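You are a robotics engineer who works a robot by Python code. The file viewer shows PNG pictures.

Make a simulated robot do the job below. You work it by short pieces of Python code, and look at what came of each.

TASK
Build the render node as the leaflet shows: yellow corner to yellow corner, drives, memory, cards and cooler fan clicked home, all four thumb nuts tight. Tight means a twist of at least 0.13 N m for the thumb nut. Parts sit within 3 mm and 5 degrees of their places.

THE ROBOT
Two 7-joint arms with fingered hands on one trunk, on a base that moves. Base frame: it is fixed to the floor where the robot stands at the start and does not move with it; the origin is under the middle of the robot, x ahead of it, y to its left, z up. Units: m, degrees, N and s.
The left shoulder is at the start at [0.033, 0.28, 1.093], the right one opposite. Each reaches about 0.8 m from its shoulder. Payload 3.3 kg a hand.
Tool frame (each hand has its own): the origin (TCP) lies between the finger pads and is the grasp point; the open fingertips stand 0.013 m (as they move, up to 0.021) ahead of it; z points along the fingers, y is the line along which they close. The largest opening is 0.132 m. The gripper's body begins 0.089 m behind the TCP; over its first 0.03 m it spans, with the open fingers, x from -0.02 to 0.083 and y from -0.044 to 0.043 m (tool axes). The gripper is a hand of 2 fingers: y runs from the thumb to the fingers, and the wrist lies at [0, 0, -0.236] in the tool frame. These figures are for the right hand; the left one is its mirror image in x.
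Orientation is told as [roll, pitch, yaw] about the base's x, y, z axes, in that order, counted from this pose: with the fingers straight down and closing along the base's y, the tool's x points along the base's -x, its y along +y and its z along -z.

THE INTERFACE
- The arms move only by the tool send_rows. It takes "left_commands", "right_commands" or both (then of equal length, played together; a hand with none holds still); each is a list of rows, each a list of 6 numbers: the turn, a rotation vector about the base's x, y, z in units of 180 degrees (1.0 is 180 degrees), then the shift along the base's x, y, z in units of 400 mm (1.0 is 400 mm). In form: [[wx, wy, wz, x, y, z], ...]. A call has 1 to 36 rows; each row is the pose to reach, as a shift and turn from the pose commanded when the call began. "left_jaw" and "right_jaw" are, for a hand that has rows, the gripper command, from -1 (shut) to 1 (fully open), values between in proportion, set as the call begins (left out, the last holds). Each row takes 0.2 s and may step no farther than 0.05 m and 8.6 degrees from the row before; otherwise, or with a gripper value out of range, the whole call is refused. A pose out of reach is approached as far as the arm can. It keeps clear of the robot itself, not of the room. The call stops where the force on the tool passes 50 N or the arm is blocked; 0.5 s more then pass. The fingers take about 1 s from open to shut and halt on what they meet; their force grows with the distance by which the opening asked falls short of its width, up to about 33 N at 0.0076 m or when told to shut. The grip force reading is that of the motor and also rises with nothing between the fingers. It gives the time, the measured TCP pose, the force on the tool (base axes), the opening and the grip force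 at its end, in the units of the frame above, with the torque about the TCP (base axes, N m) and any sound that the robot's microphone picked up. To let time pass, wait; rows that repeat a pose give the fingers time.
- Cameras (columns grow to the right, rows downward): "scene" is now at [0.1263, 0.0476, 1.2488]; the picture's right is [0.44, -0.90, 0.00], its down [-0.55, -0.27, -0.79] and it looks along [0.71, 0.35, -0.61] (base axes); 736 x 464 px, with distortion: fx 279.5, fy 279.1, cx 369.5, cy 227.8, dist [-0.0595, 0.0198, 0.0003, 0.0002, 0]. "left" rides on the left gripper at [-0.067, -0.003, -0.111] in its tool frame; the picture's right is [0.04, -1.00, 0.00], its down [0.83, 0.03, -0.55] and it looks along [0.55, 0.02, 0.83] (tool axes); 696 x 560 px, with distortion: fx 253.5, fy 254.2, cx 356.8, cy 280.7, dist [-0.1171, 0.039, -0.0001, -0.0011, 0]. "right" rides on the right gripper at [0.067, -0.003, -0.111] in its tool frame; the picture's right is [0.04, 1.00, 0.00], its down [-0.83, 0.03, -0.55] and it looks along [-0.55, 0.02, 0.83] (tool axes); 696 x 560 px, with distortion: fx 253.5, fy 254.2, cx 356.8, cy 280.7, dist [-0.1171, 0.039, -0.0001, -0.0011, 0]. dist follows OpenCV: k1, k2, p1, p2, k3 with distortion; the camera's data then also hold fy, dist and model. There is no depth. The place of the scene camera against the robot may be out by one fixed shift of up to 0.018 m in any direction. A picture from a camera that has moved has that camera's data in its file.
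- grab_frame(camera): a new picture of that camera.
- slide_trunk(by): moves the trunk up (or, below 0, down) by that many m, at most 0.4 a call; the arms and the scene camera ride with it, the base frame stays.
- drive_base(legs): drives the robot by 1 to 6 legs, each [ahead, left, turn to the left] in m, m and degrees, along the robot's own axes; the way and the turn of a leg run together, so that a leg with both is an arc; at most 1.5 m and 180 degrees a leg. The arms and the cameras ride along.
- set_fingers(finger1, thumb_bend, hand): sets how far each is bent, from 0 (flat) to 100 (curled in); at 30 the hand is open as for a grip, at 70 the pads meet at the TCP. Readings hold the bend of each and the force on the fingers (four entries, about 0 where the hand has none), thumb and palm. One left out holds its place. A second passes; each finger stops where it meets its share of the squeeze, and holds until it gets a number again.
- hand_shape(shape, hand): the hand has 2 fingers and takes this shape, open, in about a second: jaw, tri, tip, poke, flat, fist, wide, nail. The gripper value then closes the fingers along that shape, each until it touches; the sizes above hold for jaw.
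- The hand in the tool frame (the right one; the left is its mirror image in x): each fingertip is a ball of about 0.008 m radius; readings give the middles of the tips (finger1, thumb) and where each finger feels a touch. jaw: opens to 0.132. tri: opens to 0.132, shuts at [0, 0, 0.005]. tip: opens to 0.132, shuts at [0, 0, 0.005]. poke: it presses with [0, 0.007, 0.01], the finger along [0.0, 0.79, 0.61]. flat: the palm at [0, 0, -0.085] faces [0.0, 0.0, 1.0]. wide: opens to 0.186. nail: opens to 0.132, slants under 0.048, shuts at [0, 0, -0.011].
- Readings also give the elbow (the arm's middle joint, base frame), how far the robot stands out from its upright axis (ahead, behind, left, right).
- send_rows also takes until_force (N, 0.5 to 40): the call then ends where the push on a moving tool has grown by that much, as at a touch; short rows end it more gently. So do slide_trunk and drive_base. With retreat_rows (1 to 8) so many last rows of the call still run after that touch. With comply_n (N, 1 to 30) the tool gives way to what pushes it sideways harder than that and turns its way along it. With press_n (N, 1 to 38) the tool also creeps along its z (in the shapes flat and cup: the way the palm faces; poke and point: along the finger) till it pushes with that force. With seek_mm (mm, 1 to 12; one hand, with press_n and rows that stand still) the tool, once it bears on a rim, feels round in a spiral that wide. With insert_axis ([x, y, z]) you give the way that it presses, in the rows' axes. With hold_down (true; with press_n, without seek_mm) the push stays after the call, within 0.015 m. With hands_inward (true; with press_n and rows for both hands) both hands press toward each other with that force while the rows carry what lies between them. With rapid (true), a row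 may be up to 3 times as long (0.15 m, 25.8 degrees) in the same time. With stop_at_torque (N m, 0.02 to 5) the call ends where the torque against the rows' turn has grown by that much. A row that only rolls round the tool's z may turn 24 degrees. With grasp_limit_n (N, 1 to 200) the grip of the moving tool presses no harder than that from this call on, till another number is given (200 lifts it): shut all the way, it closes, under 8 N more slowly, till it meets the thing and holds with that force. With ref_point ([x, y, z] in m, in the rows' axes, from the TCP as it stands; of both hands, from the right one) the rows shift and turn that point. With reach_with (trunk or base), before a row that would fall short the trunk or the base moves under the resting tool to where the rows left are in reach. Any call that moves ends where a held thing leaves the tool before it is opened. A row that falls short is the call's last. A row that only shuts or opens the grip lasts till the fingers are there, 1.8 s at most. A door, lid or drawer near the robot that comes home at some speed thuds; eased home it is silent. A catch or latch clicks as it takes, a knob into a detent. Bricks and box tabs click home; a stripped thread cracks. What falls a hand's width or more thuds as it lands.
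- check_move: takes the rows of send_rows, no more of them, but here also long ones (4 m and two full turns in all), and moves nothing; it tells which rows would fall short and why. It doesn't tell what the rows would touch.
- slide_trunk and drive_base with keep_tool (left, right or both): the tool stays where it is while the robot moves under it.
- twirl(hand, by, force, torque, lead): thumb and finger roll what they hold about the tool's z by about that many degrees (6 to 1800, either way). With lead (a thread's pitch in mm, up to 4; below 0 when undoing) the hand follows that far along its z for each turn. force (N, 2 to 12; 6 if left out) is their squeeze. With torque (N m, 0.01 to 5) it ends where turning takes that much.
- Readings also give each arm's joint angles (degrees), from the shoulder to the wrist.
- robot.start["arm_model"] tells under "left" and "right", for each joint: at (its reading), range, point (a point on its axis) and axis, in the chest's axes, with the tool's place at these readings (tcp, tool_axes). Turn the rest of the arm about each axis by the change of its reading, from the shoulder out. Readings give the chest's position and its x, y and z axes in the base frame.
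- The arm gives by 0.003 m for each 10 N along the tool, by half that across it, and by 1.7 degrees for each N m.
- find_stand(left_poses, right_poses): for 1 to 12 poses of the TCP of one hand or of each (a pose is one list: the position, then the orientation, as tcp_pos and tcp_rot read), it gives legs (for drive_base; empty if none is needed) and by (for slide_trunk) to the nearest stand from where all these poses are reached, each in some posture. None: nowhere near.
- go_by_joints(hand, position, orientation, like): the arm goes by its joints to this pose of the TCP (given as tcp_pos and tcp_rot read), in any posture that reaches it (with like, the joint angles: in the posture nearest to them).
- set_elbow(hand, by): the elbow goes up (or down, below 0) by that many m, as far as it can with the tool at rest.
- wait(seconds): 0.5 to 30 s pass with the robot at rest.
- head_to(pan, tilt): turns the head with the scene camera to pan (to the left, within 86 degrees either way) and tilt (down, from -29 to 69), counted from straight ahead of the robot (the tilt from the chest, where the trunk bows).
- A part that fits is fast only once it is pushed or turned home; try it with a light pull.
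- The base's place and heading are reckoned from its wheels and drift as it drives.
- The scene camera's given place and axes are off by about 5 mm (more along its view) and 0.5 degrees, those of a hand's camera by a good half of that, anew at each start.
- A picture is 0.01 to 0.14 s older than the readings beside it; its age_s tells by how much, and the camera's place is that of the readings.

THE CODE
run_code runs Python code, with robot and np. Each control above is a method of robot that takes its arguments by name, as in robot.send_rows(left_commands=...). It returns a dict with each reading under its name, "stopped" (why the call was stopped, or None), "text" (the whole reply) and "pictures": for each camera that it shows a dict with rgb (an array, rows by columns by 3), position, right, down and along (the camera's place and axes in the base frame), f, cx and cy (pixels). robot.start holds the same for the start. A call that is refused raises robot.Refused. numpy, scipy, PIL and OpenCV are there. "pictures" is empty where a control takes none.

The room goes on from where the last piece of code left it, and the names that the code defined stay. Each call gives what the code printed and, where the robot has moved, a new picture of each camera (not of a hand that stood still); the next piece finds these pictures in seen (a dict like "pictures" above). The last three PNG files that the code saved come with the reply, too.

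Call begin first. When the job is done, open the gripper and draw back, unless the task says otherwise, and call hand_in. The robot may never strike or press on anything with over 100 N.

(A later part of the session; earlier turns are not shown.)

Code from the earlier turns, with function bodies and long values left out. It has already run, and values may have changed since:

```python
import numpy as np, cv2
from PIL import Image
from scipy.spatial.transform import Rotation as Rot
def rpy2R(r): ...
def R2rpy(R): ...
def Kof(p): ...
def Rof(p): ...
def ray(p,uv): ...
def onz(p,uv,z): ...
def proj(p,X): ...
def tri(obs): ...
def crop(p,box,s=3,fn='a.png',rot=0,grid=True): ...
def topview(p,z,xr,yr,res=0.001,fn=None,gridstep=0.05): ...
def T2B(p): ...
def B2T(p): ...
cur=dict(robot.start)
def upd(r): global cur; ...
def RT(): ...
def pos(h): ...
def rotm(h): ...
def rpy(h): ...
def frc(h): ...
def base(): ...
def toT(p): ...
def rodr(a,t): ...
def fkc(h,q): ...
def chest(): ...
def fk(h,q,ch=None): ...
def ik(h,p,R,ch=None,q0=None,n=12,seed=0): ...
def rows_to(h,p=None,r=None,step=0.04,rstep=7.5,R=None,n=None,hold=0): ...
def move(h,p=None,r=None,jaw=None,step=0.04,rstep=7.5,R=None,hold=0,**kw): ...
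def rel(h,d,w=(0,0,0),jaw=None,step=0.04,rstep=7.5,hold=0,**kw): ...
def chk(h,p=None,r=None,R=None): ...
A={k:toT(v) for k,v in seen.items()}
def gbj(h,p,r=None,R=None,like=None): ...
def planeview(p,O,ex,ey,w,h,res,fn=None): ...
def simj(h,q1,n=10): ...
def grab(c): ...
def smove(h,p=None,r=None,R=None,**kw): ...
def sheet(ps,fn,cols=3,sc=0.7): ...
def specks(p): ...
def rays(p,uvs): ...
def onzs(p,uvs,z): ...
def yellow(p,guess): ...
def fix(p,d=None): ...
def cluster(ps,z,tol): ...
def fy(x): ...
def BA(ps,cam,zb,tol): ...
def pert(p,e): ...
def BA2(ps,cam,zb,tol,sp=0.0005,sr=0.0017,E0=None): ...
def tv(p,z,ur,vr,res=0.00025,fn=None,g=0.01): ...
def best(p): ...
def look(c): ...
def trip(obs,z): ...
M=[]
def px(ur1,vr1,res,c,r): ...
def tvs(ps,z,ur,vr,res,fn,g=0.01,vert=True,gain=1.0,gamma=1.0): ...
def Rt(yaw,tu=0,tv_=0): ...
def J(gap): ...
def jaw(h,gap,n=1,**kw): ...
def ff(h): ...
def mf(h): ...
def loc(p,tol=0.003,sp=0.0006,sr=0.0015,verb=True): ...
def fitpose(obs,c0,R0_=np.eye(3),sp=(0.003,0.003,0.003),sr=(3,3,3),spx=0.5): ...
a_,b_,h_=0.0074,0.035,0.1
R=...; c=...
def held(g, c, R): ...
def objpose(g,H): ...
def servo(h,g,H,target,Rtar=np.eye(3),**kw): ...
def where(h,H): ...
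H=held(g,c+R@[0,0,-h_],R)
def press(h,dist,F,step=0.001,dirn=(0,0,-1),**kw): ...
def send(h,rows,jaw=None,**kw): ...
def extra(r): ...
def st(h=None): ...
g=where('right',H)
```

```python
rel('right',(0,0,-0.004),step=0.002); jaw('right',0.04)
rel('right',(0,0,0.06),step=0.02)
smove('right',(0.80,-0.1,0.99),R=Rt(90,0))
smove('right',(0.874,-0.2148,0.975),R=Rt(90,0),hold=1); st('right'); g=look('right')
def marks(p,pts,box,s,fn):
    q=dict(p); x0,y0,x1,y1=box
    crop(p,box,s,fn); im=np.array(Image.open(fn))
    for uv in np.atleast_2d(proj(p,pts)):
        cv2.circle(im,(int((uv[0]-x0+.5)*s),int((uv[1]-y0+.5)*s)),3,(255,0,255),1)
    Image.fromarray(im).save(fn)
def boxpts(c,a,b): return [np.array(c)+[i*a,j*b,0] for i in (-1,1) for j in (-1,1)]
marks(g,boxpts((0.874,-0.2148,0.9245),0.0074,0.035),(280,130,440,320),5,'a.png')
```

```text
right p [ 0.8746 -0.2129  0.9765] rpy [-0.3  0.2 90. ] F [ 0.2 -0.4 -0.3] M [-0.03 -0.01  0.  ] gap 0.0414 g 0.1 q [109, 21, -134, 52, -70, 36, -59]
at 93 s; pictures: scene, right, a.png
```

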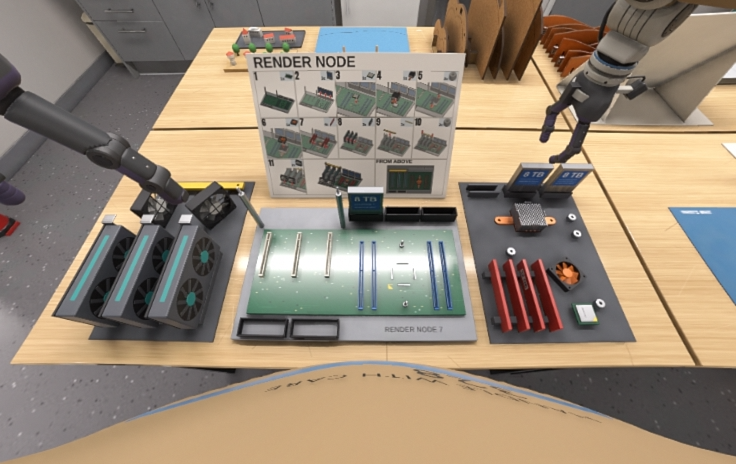

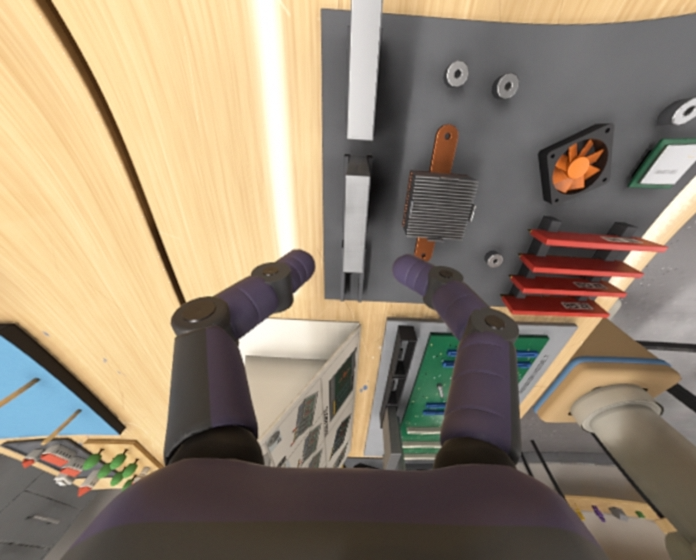

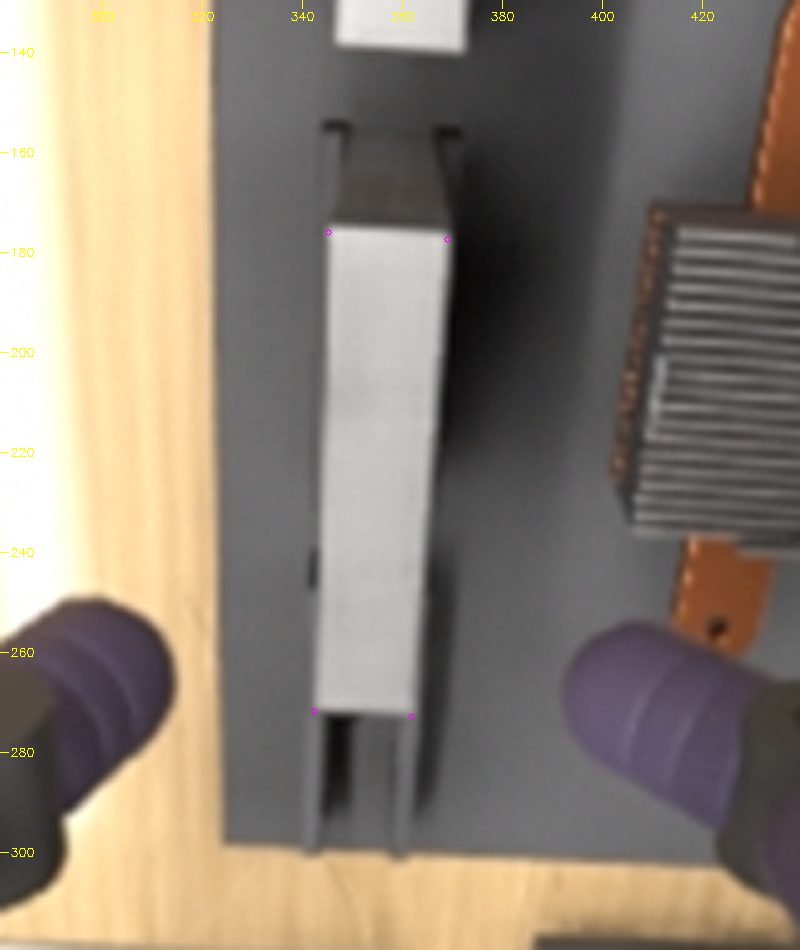

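```python
rel('right',(0,-0.0015,-0.069),step=0.02,hold=1); jaw('right',0.0); st('right'); ff('right')
rel('right',(0,0,0.03),step=0.01); rel('right',(0,0,0.035),step=0.02,hold=2); print(mf('right'))
rel('right',(0,0.08,0),step=0.03); rel('right',(-0.074,0.03,0),step=0.025)
rel('right',(0,0.181,-0.01),step=0.03,hold=2); st('right')
g=loc(look('right')); crop(g,(310,120,410,360),5,'a.png')
```

```text
right p [ 0.8737 -0.2143  0.907 ] rpy [-0.2  0.1 90.1] F [ 0.   0.1 -0.4] M [-0.02  0.02 -0.05] gap 0.0112 g 33.5 q [99, 22, -129, 48, -66, 29, -60]
fingers [31.8, 0.0, 0.0, 0.1, 31.4, 0.1] [[0.0002, 0.0122, 0.0048], [0.0, -0.0123, 0.0038]] [68.0, 67.0]
[-0.2152  0.0173 -1.64  ]
right p [0.8007 0.0743 0.9627] rpy [-0.2  0.2 90. ] F [-0.1 -1.  -2. ] M [0.01 0.02 0.01] gap 0.0112 g 33.1 q [107, -4, -116, 70, -70, 24, -16]
loc n=29 rms=0.11 [-0.08  1.03 -0.67] [ 0.02  0.01 -0.04]
at 105 s; pictures: scene, right, a.png
```

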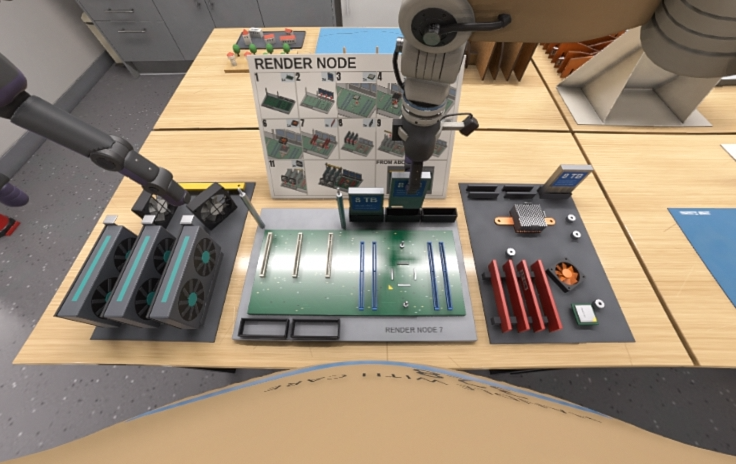

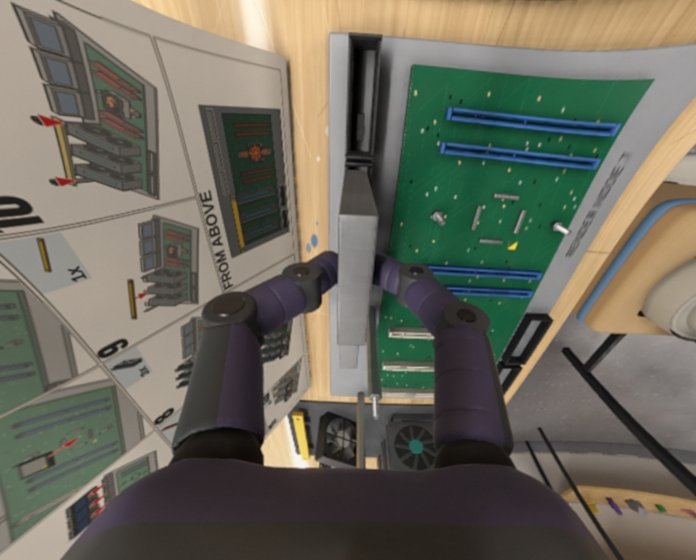

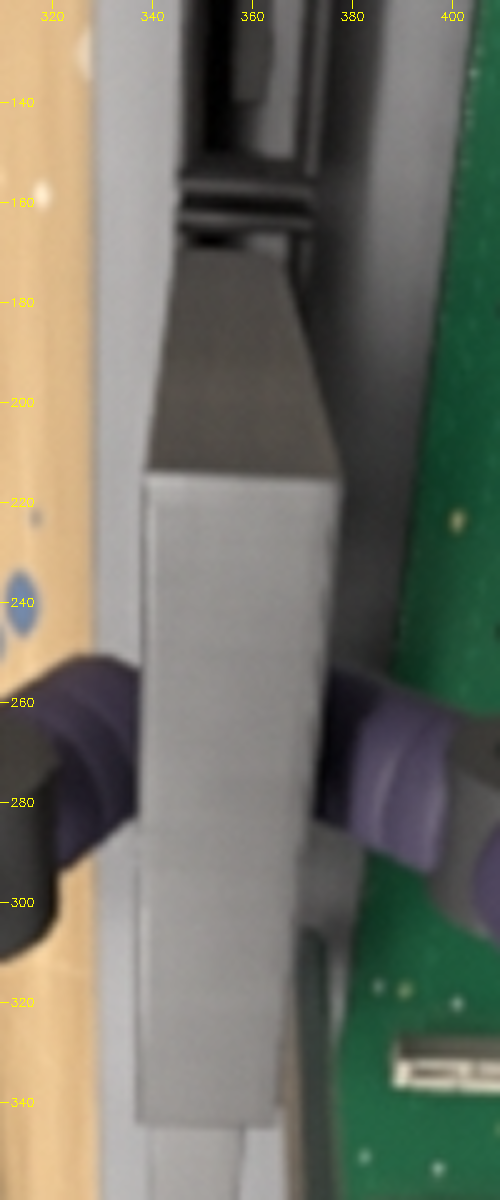

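```python
def fitdrive(g,uv):
    a_,b_,h_=0.0074,0.035,0.1
    m=[(a_,-b_,0),(-a_,-b_,0),(a_,b_,0),(-a_,b_,0),(a_,-b_,-h_),(-a_,-b_,-h_)]
    c,R=fitpose([(g,x,y) for x,y in zip(m,uv)],g['tcpv']+[0,0,0.018]); return held(g,c+R@[0,0,-h_],R)
H=fitdrive(g,[(338.7,213.7),(378,214.7),(336.7,344.3),(365,344.5),(344.7,168.7),(366,170)])
servo('right',g,H,(0.7999,0.0765,0.867)); g=where('right',H); st('right')
crop(g,(310,130,410,230),8,'a.png')
```

```text
fit c [0.7994 0.0737 0.9823] rot [ 0.36 -1.42  0.03] res px [-0.  -0.4 -0.1  0.4  0.2 -0.3 -0.1  0.2  0.3  0.1 -0.4 -0.1]
obj at [0.8019 0.0743 0.8823] rot err [-0.36  1.42 -0.03] move [ -0.    2.7 -15.3]
loc n=32 rms=0.12 [ 0.48  2.02 -0.47] [ 0.1  -0.03  0.  ]
obj [0.7997 0.0773 0.8671] [-0.29  0.07 -0.  ]
right p [0.7997 0.0779 0.9464] rpy [ 1.3  0.8 89.9] F [-0.4 -0.7 -0.1] M [ 0.01 -0.03 -0.03] gap 0.0112 g 33.4 q [105, -7, -118, 65, -70, 26, -18]
at 106 s; pictures: scene, right, a.png
```

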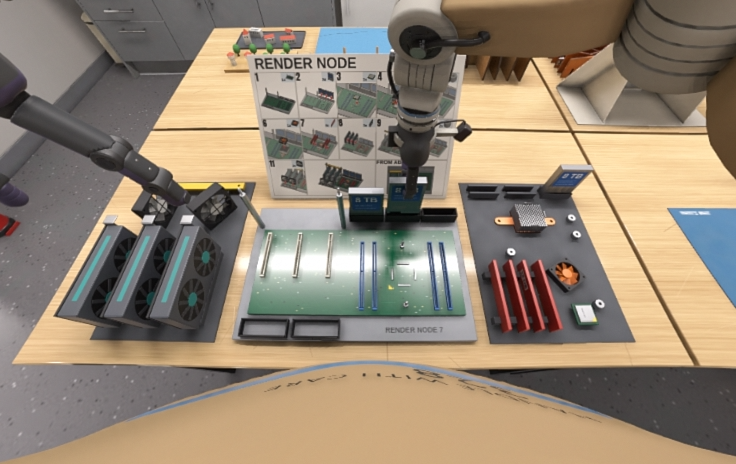

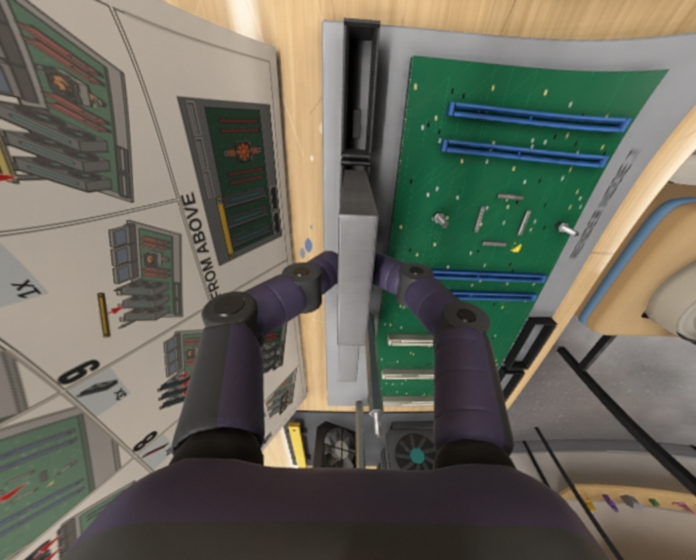

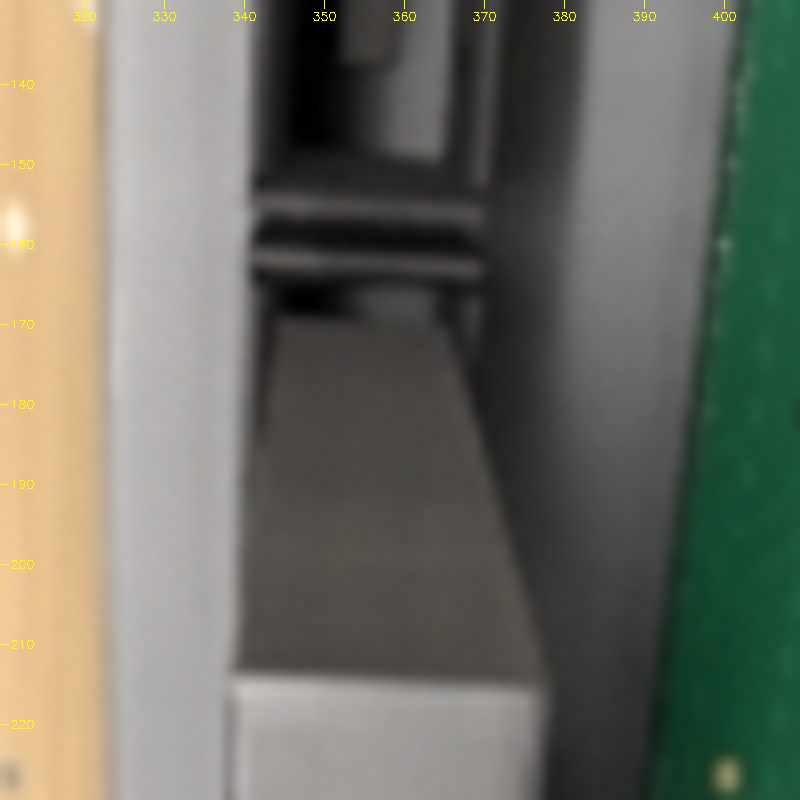

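```python
def seat(h,H,dist=0.04,F1=6,F2=14):
    rel(h,(0,0,-dist),step=0.004,until_force=F1); st(h); g=where(h,H)
    press(h,0.010,F2); st(h); g=where(h,H)
def pulltest(h,H=None,d=0.003):
    rel(h,(0,0,d),step=0.001,hold=2); print('pull',mf(h)); 
    if H is not None: where(h,H)
    rel(h,(0,0,-d),step=0.002)
rel('right',(0.0001,-0.001,-0.002))
seat('right',H); pulltest('right',H)
```

```text
STOPPED stopped in row 10 (right hand): the force on the tool changed by as much as was asked; the commanded pose now 
  > heard: snap
right p [0.8001 0.0768 0.9143] rpy [ 1.2  0.8 90. ] F [-1.9 -1.5  1.5] M [ 0.03  0.01 -0.02] gap 0.0112 g 33.0 q [101, -7, -119, 63, -68, 23, -18]
loc n=33 rms=0.11 [ 1.03  0.38 -1.3 ] [ 0.11  0.02 -0.02]
obj [0.7998 0.0753 0.8342] [-0.28 -0.02 -0.01]
STOPPED stopped in row 8 (right hand): the force on the tool changed by as much as was asked; the commanded pose now l
right p [0.8002 0.0769 0.9142] rpy [ 1.2  0.8 90. ] F [-2.5 -0.5  1. ] M [ 0.03  0.01 -0.03] gap 0.0113 g 33.3 q [101, -7, -119, 63, -68, 23, -18]
loc n=32 rms=0.12 [ 0.94  0.4  -1.26] [ 0.09  0.01 -0.01]
obj [0.7999 0.0754 0.8341] [-0.3  -0.02  0.  ]
pull [-2.4062 -2.5513 -3.55  ]
loc n=33 rms=0.10 [ 0.95  0.36 -1.23] [ 0.12  0.02 -0.02]
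obj [0.7998 0.0754 0.8344] [-0.34 -0.   -0.03]
at 112 s; pictures: scene, right
```

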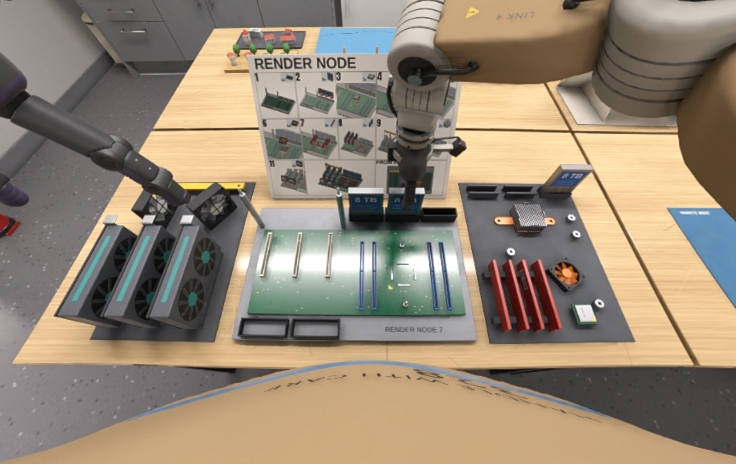

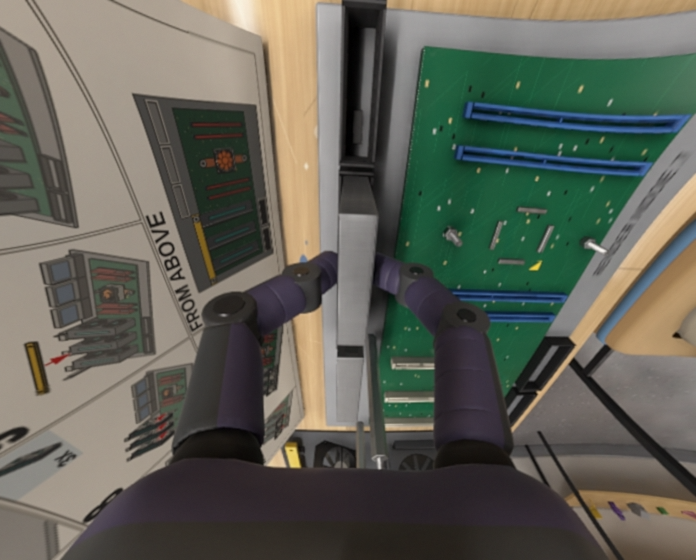

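```python
jaw('right',0.04); rel('right',(0,0,0.06),step=0.02)
smove('right',(0.80,-0.15,0.985),R=Rt(90,-12))
smove('right',(0.874,-0.3048,0.96),R=Rt(90,-12),hold=1); st('right'); g=look('right')
marks(g,boxpts((0.874,-0.3048,0.9245),0.0074,0.035),(280,130,440,330),5,'a.png')
print(chk('right',(0.874,-0.3048,0.907)))
```

```text
right p [ 0.8741 -0.3035  0.9628] rpy [ 0.  11.8 89.9] F [-0.3  0.2 -0.3] M [-0.02 -0.03  0.  ] gap 0.0406 g 0.0 q [105, 21, -142, 44, -70, 31, -67]
every row is in reach
right fingertips at the last pose, as now bent (base frame): [[0.898, -0.031, 0.902], [0.952, -0.013, 0.902]]
at 120 s; pictures: scene, right, a.png
```

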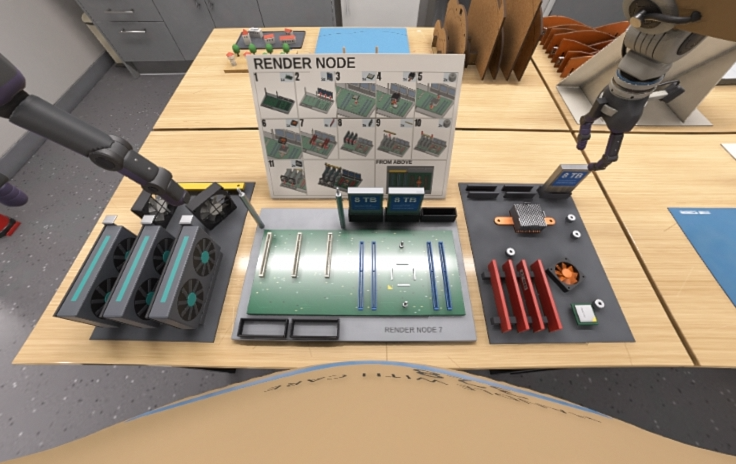

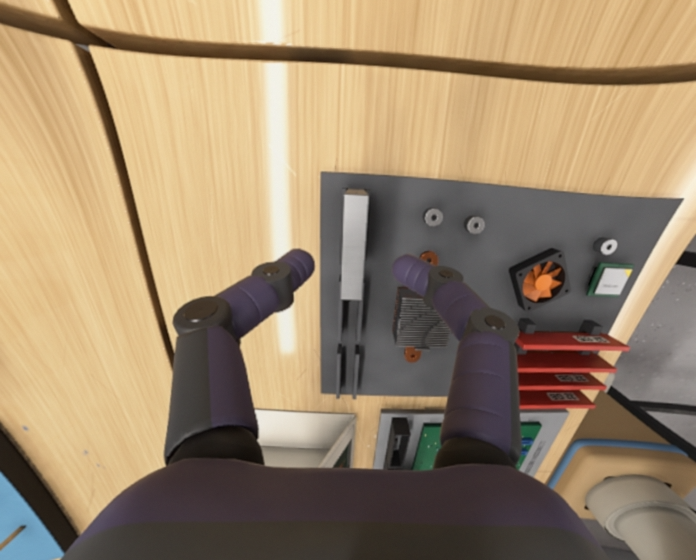

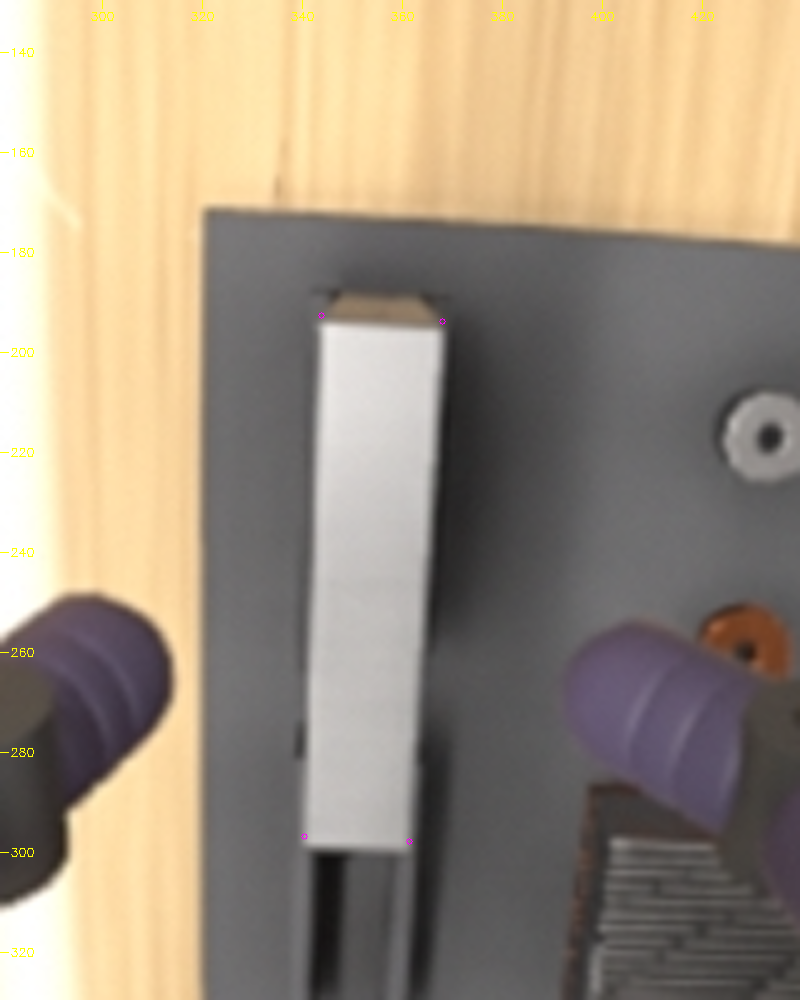

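```python
rel('right',(0,-0.0003,-0.054),step=0.02,hold=1); jaw('right',0.0); st('right'); ff('right')
rel('right',(0,0,0.03),step=0.01); rel('right',(0,0.02,0.032),step=0.02,hold=2); print(mf('right')); st('right')
rel('right',(0,0.15,0),step=0.03); rel('right',(-0.074,0.03,0),step=0.025)
rel('right',(0,0.097,-0.007),step=0.025,hold=2); st('right')
g=loc(look('right')); crop(g,(310,150,410,390),5,'a.png')
```

```text
right p [ 0.8722 -0.3058  0.9081] rpy [ 0.  11.8 89.8] F [-0.1  0.7  1.2] M [-0.03 -0.   -0.01] gap 0.0115 g 32.6 q [97, 21, -139, 40, -67, 27, -67]
fingers [30.8, 0.1, 0.0, 0.1, 30.7, 0.0] [[-0.0002, 0.0141, 0.0048], [-0.0003, -0.0106, 0.0042]] [67.0, 68.0]
[-0.179  -0.1626 -1.78  ]
right p [ 0.8724 -0.2841  0.9687] rpy [-0.1 11.8 89.8] F [ 0.6 -0.1 -0.9] M [-0.01  0.01  0.01] gap 0.0115 g 32.7 q [106, 21, -137, 46, -74, 28, -67]
right p [ 0.7998 -0.0083  0.9628] rpy [-0.  11.9 89.8] F [-0.8  0.2 -1.4] M [-0.01 -0.02  0.01] gap 0.0114 g 33.4 q [110, -2, -123, 74, -75, 24, -18]
loc n=22 rms=0.10 [ 1.25  0.16 -0.38] [ 0.09 -0.11  0.1 ]
at 132 s; pictures: scene, right, a.png
```

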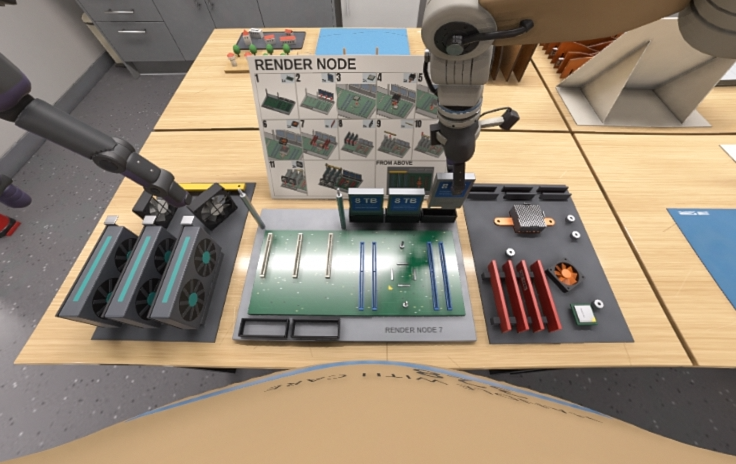

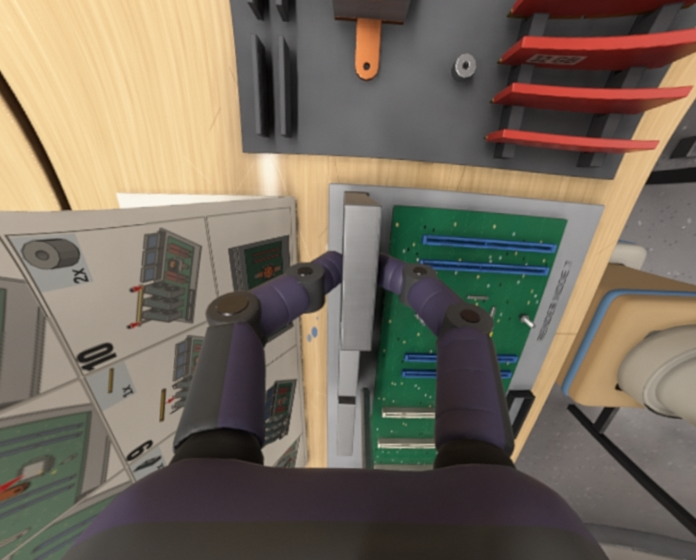

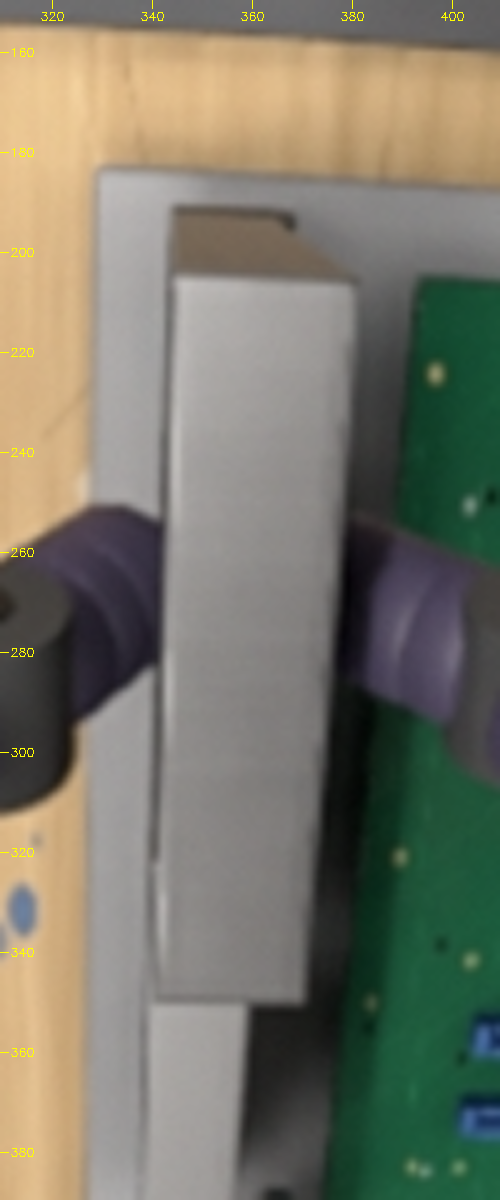

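```python
H=fitdrive(g,[(344.4,204.6),(381.2,205.8),(340.2,349.6),(370.8,350),(344.2,192.5),(365,193.5)])
servo('right',g,H,(0.7999,-0.004,0.867)); g=where('right',H); st('right')
crop(g,(310,160,410,260),8,'a.png')
```

```text
fit c [ 0.7973 -0.008   0.9836] rot [-0.05 -2.07  0.48] res px [-0.  -0.2 -0.   0.1  0.6  0.1 -0.6  0.   0.8  0.1 -0.8 -0.1]
obj at [ 0.8009 -0.0081  0.8837] rot err [ 0.05  2.07 -0.48] move [  1.9   4.  -16.7]
loc n=21 rms=0.10 [ 1.22  0.31 -0.44] [ 0.08 -0.05 -0.06]
obj [ 0.7998 -0.0035  0.8665] [-0.26 -0.31 -0.01]
right p [ 0.8004 -0.0021  0.9472] rpy [ 1.8 12.1 89.9] F [-0.  -0.4 -2.2] M [-0.02 -0.   -0.05] gap 0.0114 g 33.3 q [107, -5, -125, 68, -75, 26, -20]
at 132 s; pictures: scene, right, a.png
```

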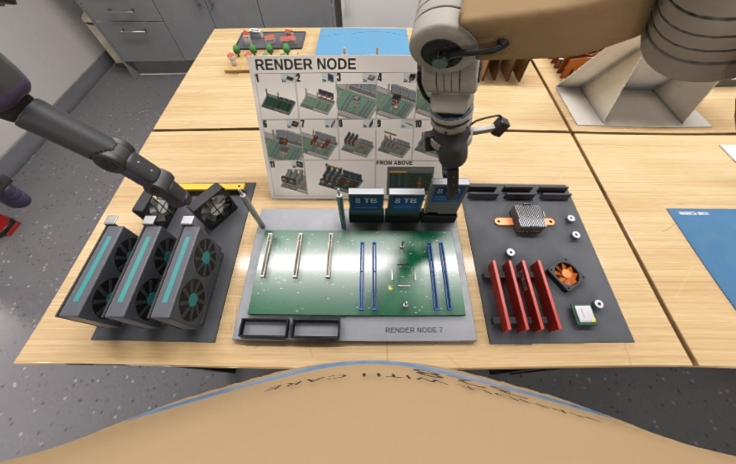

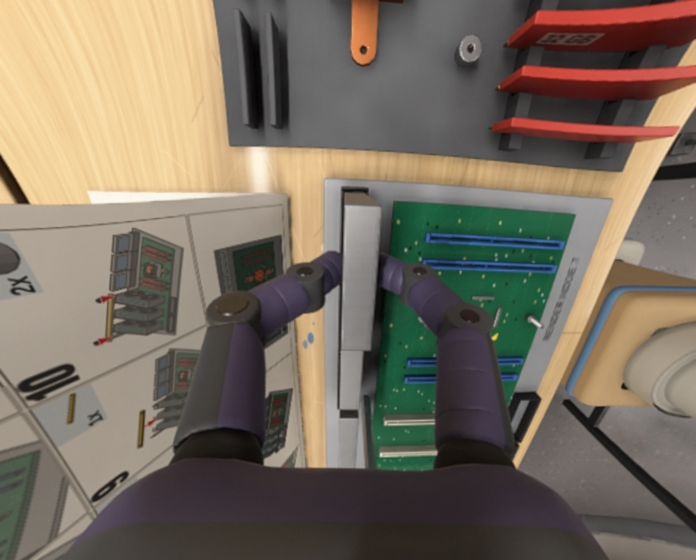

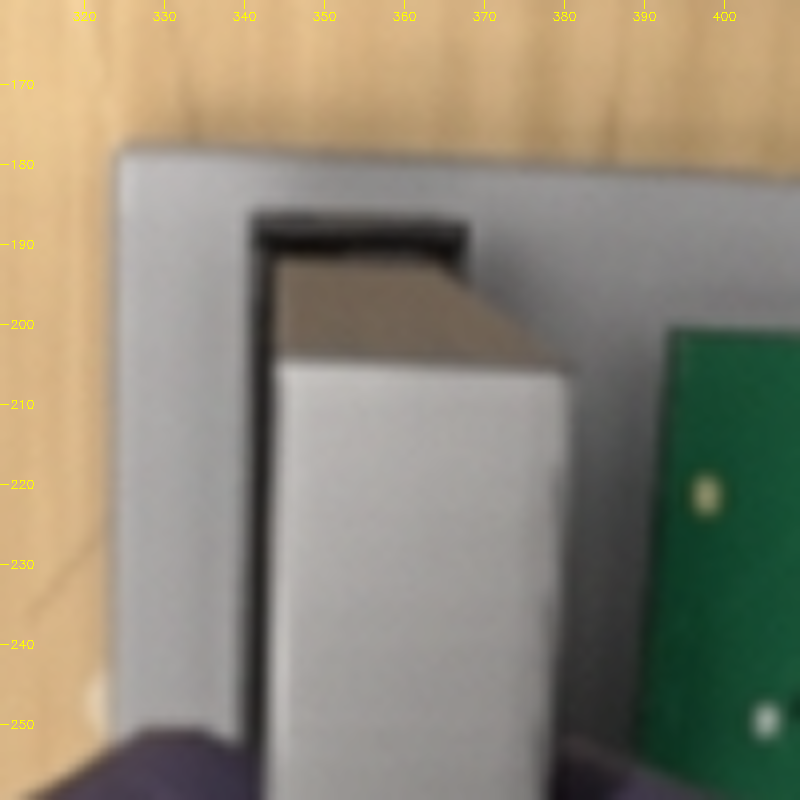

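```python
rel('right',(0.0001,-0.0003,-0.002))
seat('right',H); pulltest('right',H,0.004)
```

```text
STOPPED stopped in row 10 (right hand): the force on the tool changed by as much as was asked; the commanded pose now 
  > heard: snap
right p [ 0.8009 -0.0052  0.9137] rpy [ 1.7 12.  89.7] F [-1.5 -0.1  1.6] M [-0.01  0.    0.  ] gap 0.0116 g 33.3 q [103, -6, -126, 66, -72, 23, -20]
loc n=20 rms=0.10 [ 1.41  0.66 -0.55] [ 0.04 -0.07  0.02]
obj [ 0.8002 -0.0045  0.8335] [-0.23 -0.4  -0.01]
STOPPED stopped in row 8 (right hand): the force on the tool changed by as much as was asked; the commanded pose now l
right p [ 0.801  -0.0053  0.9136] rpy [ 1.7 12.  89.7] F [-2.6 -1.1  0.6] M [ 0.    0.   -0.01] gap 0.0117 g 33.1 q [103, -6, -126, 66, -72, 23, -20]
loc n=20 rms=0.10 [ 1.36  0.53 -0.51] [ 0.05 -0.09  0.  ]
obj [ 0.8003 -0.0046  0.8334] [-0.21 -0.4  -0.02]
pull [-1.4347  0.6975 -7.82  ]
loc n=21 rms=0.11 [ 1.35  0.7  -0.57] [ 0.05 -0.08  0.02]
obj [ 0.8001 -0.0045  0.8339] [-0.18 -0.39 -0.  ]
at 140 s; pictures: scene, right
```

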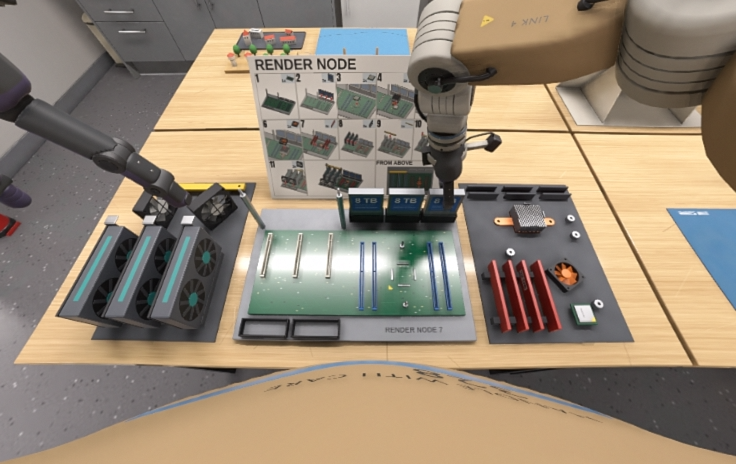

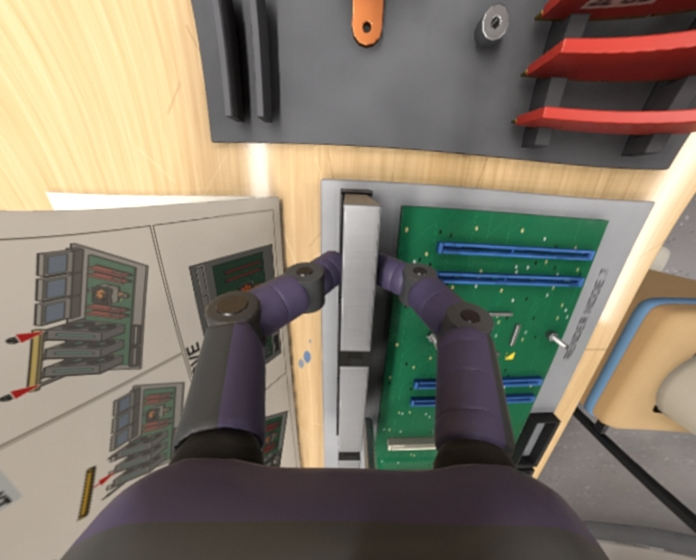

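```python
jaw('right',0.04); rel('right',(0,0,0.06),step=0.02)
smove('right',(0.68,-0.15,0.97),R=Rt(90,0),jaw=1)
K=[]
for p,y in [((0.60,-0.25,0.92),90),((0.60,-0.27,0.92),135),((0.585,-0.27,0.91),180)]:
    try: smove('right',p,R=Rt(y),hold=1)
    except RuntimeError as e: print(p,y,e); continue
    st('right'); K.append(look('right'))
sheet(K,'a.png',sc=0.8,cols=2)
```

```text
right p [ 0.6002 -0.2513  0.9176] rpy [-0.2 -0.3 89.8] F [ 0.5  0.2 -0.1] M [0.03 0.   0.  ] gap 0.1309 g 0.1 q [120, 74, -131, 136, -75, -4, -32]
right p [ 0.5994 -0.2684  0.923 ] rpy [  0.2  -0.2 135.2] F [-0.2 -0.4 -0.4] M [ 0.01 -0.01 -0.01] gap 0.1309 g 0.1 q [121, 78, -131, 134, -78, -3, -82]
right p [ 0.5854 -0.2702  0.9105] rpy [ -0.1   0.1 179.9] F [0.2 1.2 0. ] M [0.02 0.   0.  ] gap 0.1309 g 0.1 q [117, 81, -129, 136, -78, -7, -128]
at 150 s; pictures: scene, right, a.png
```

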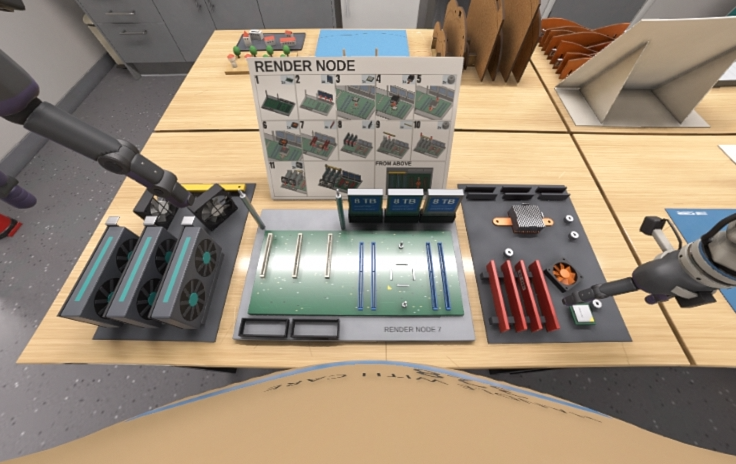

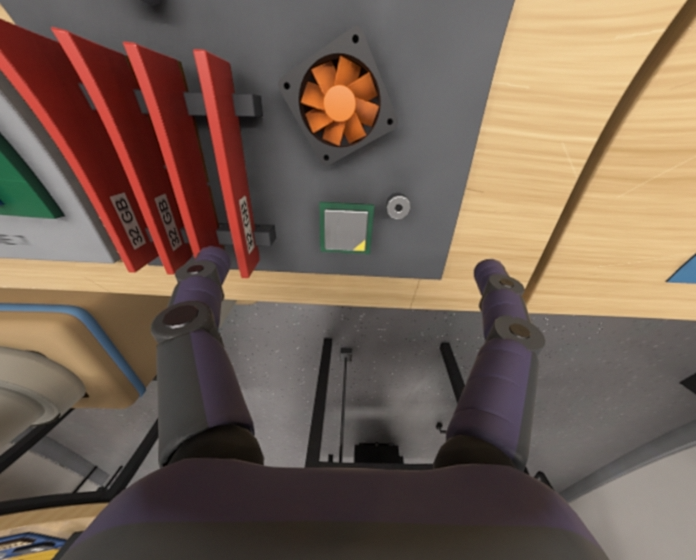

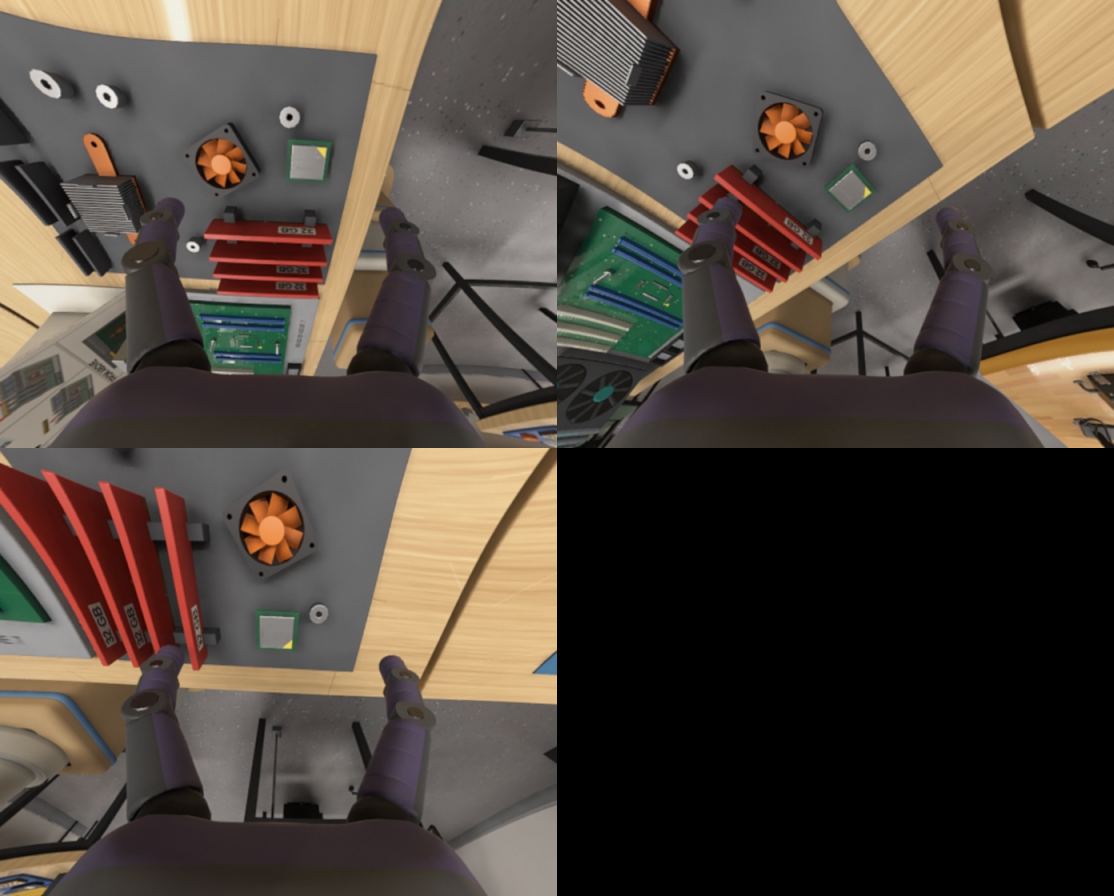

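```python
tvs([K[0],K[2],M[3]],0.84,(0.545,0.625),(-0.325,-0.235),0.0002,'a.png',vert=False,gamma=0.8)
tvs([K[1],M[2],M[4]],0.84,(0.545,0.625),(-0.325,-0.235),0.0002,'b.png',vert=False,gamma=0.8)
for p in K+M[2:]: print(p['position'])
sc=grab('scene'); crop(A['scene'],(540,300,620,370),10,'c.png')
```

```text
[ 0.6009 -0.3205  1.0299]
[ 0.6486 -0.3162  1.0353]
[ 0.6542 -0.2705  1.0223]
[ 0.7364 -0.1771  1.0981]
[ 0.6619 -0.2695  1.0819]
[ 0.6518 -0.1785  1.1028]
at 150 s; pictures: a.png, b.png, c.png
```

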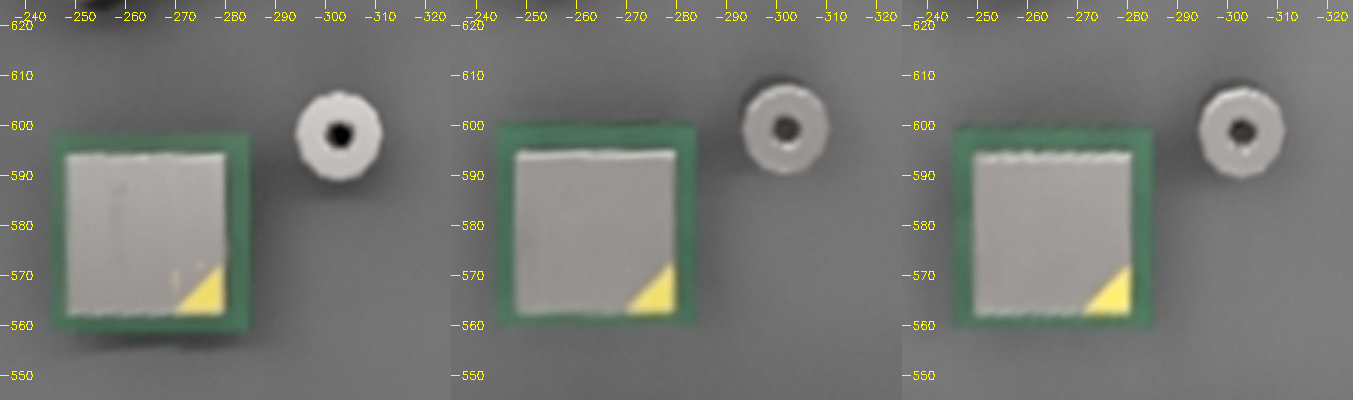

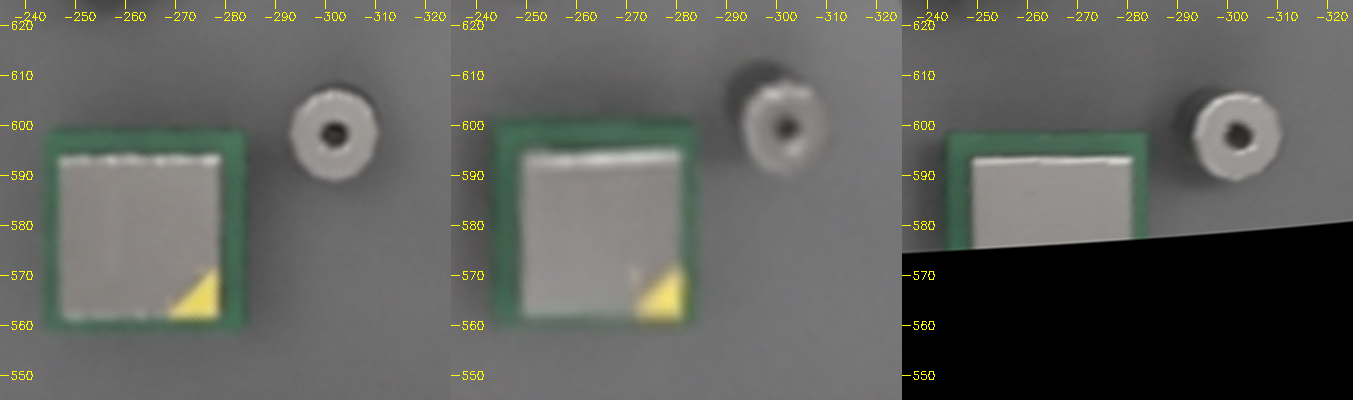

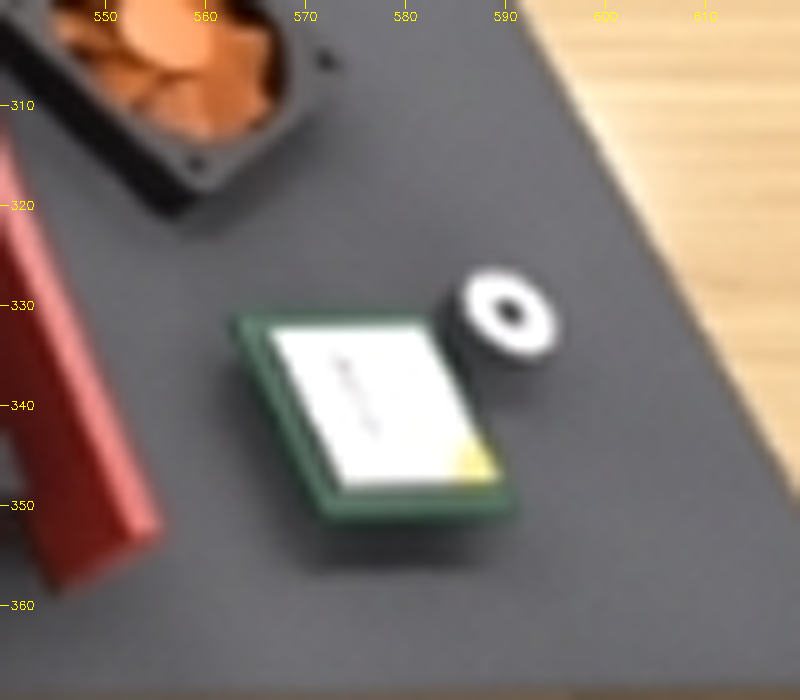

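```python
smove('right',(0.60,-0.27,0.92),R=Rt(90))
o=upd(robot.hand_shape(shape='nail',hand='right')); extra(o); st('right'); ff('right')
N=[]
for gp in [0.06,0.048,0.04,0.03,0.016]:
    jaw('right',gp); print(gp,cur['right_finger_gap'],cur['right_fingertips'],cur['right_bend']); N.append(look('right'))
Image.fromarray(np.vstack([cv2.resize(p['rgb'][230:350,170:530],None,fx=2.5,fy=2.5,interpolation=cv2.INTER_CUBIC) for p in N])).save('a.png')
```

```text
right p [ 0.5998 -0.2695  0.919 ] rpy [ 0.2  0.2 90.1] F [ 0.1 -0.6 -0.5] M [-0.   -0.01  0.  ] gap 0.1309 g 0.0 q [118, 78, -127, 134, -79, -4, -36]
fingers [0.0, 0.0, 0.0, 0.1, 0.0, 0.0] [[-0.0001, 0.0746, 0.0053], [0.0, -0.0751, 0.0053]] [30.0, 31.0]
0.06 0.0613 [[0.0001, 0.0306, -0.0045], [-0.0001, -0.0353, -0.0015]] [58.0, 45.0]
0.048 0.0479 [[-0.0005, 0.0316, -0.0108], [0.0, -0.0313, -0.0101]] [60.0, 41.0]
0.04 0.0393 [[-0.0003, 0.027, -0.0108], [0.0003, -0.0288, -0.0112]] [63.0, 46.0]
0.03 0.0274 [[-0.0006, 0.0222, -0.0112], [-0.0004, -0.0236, -0.0125]] [67.0, 49.0]
0.016 0.0124 [[0.0006, 0.0117, -0.0125], [0.0004, -0.0149, -0.0119]] [73.0, 55.0]
at 159 s; pictures: scene, right, a.png
```

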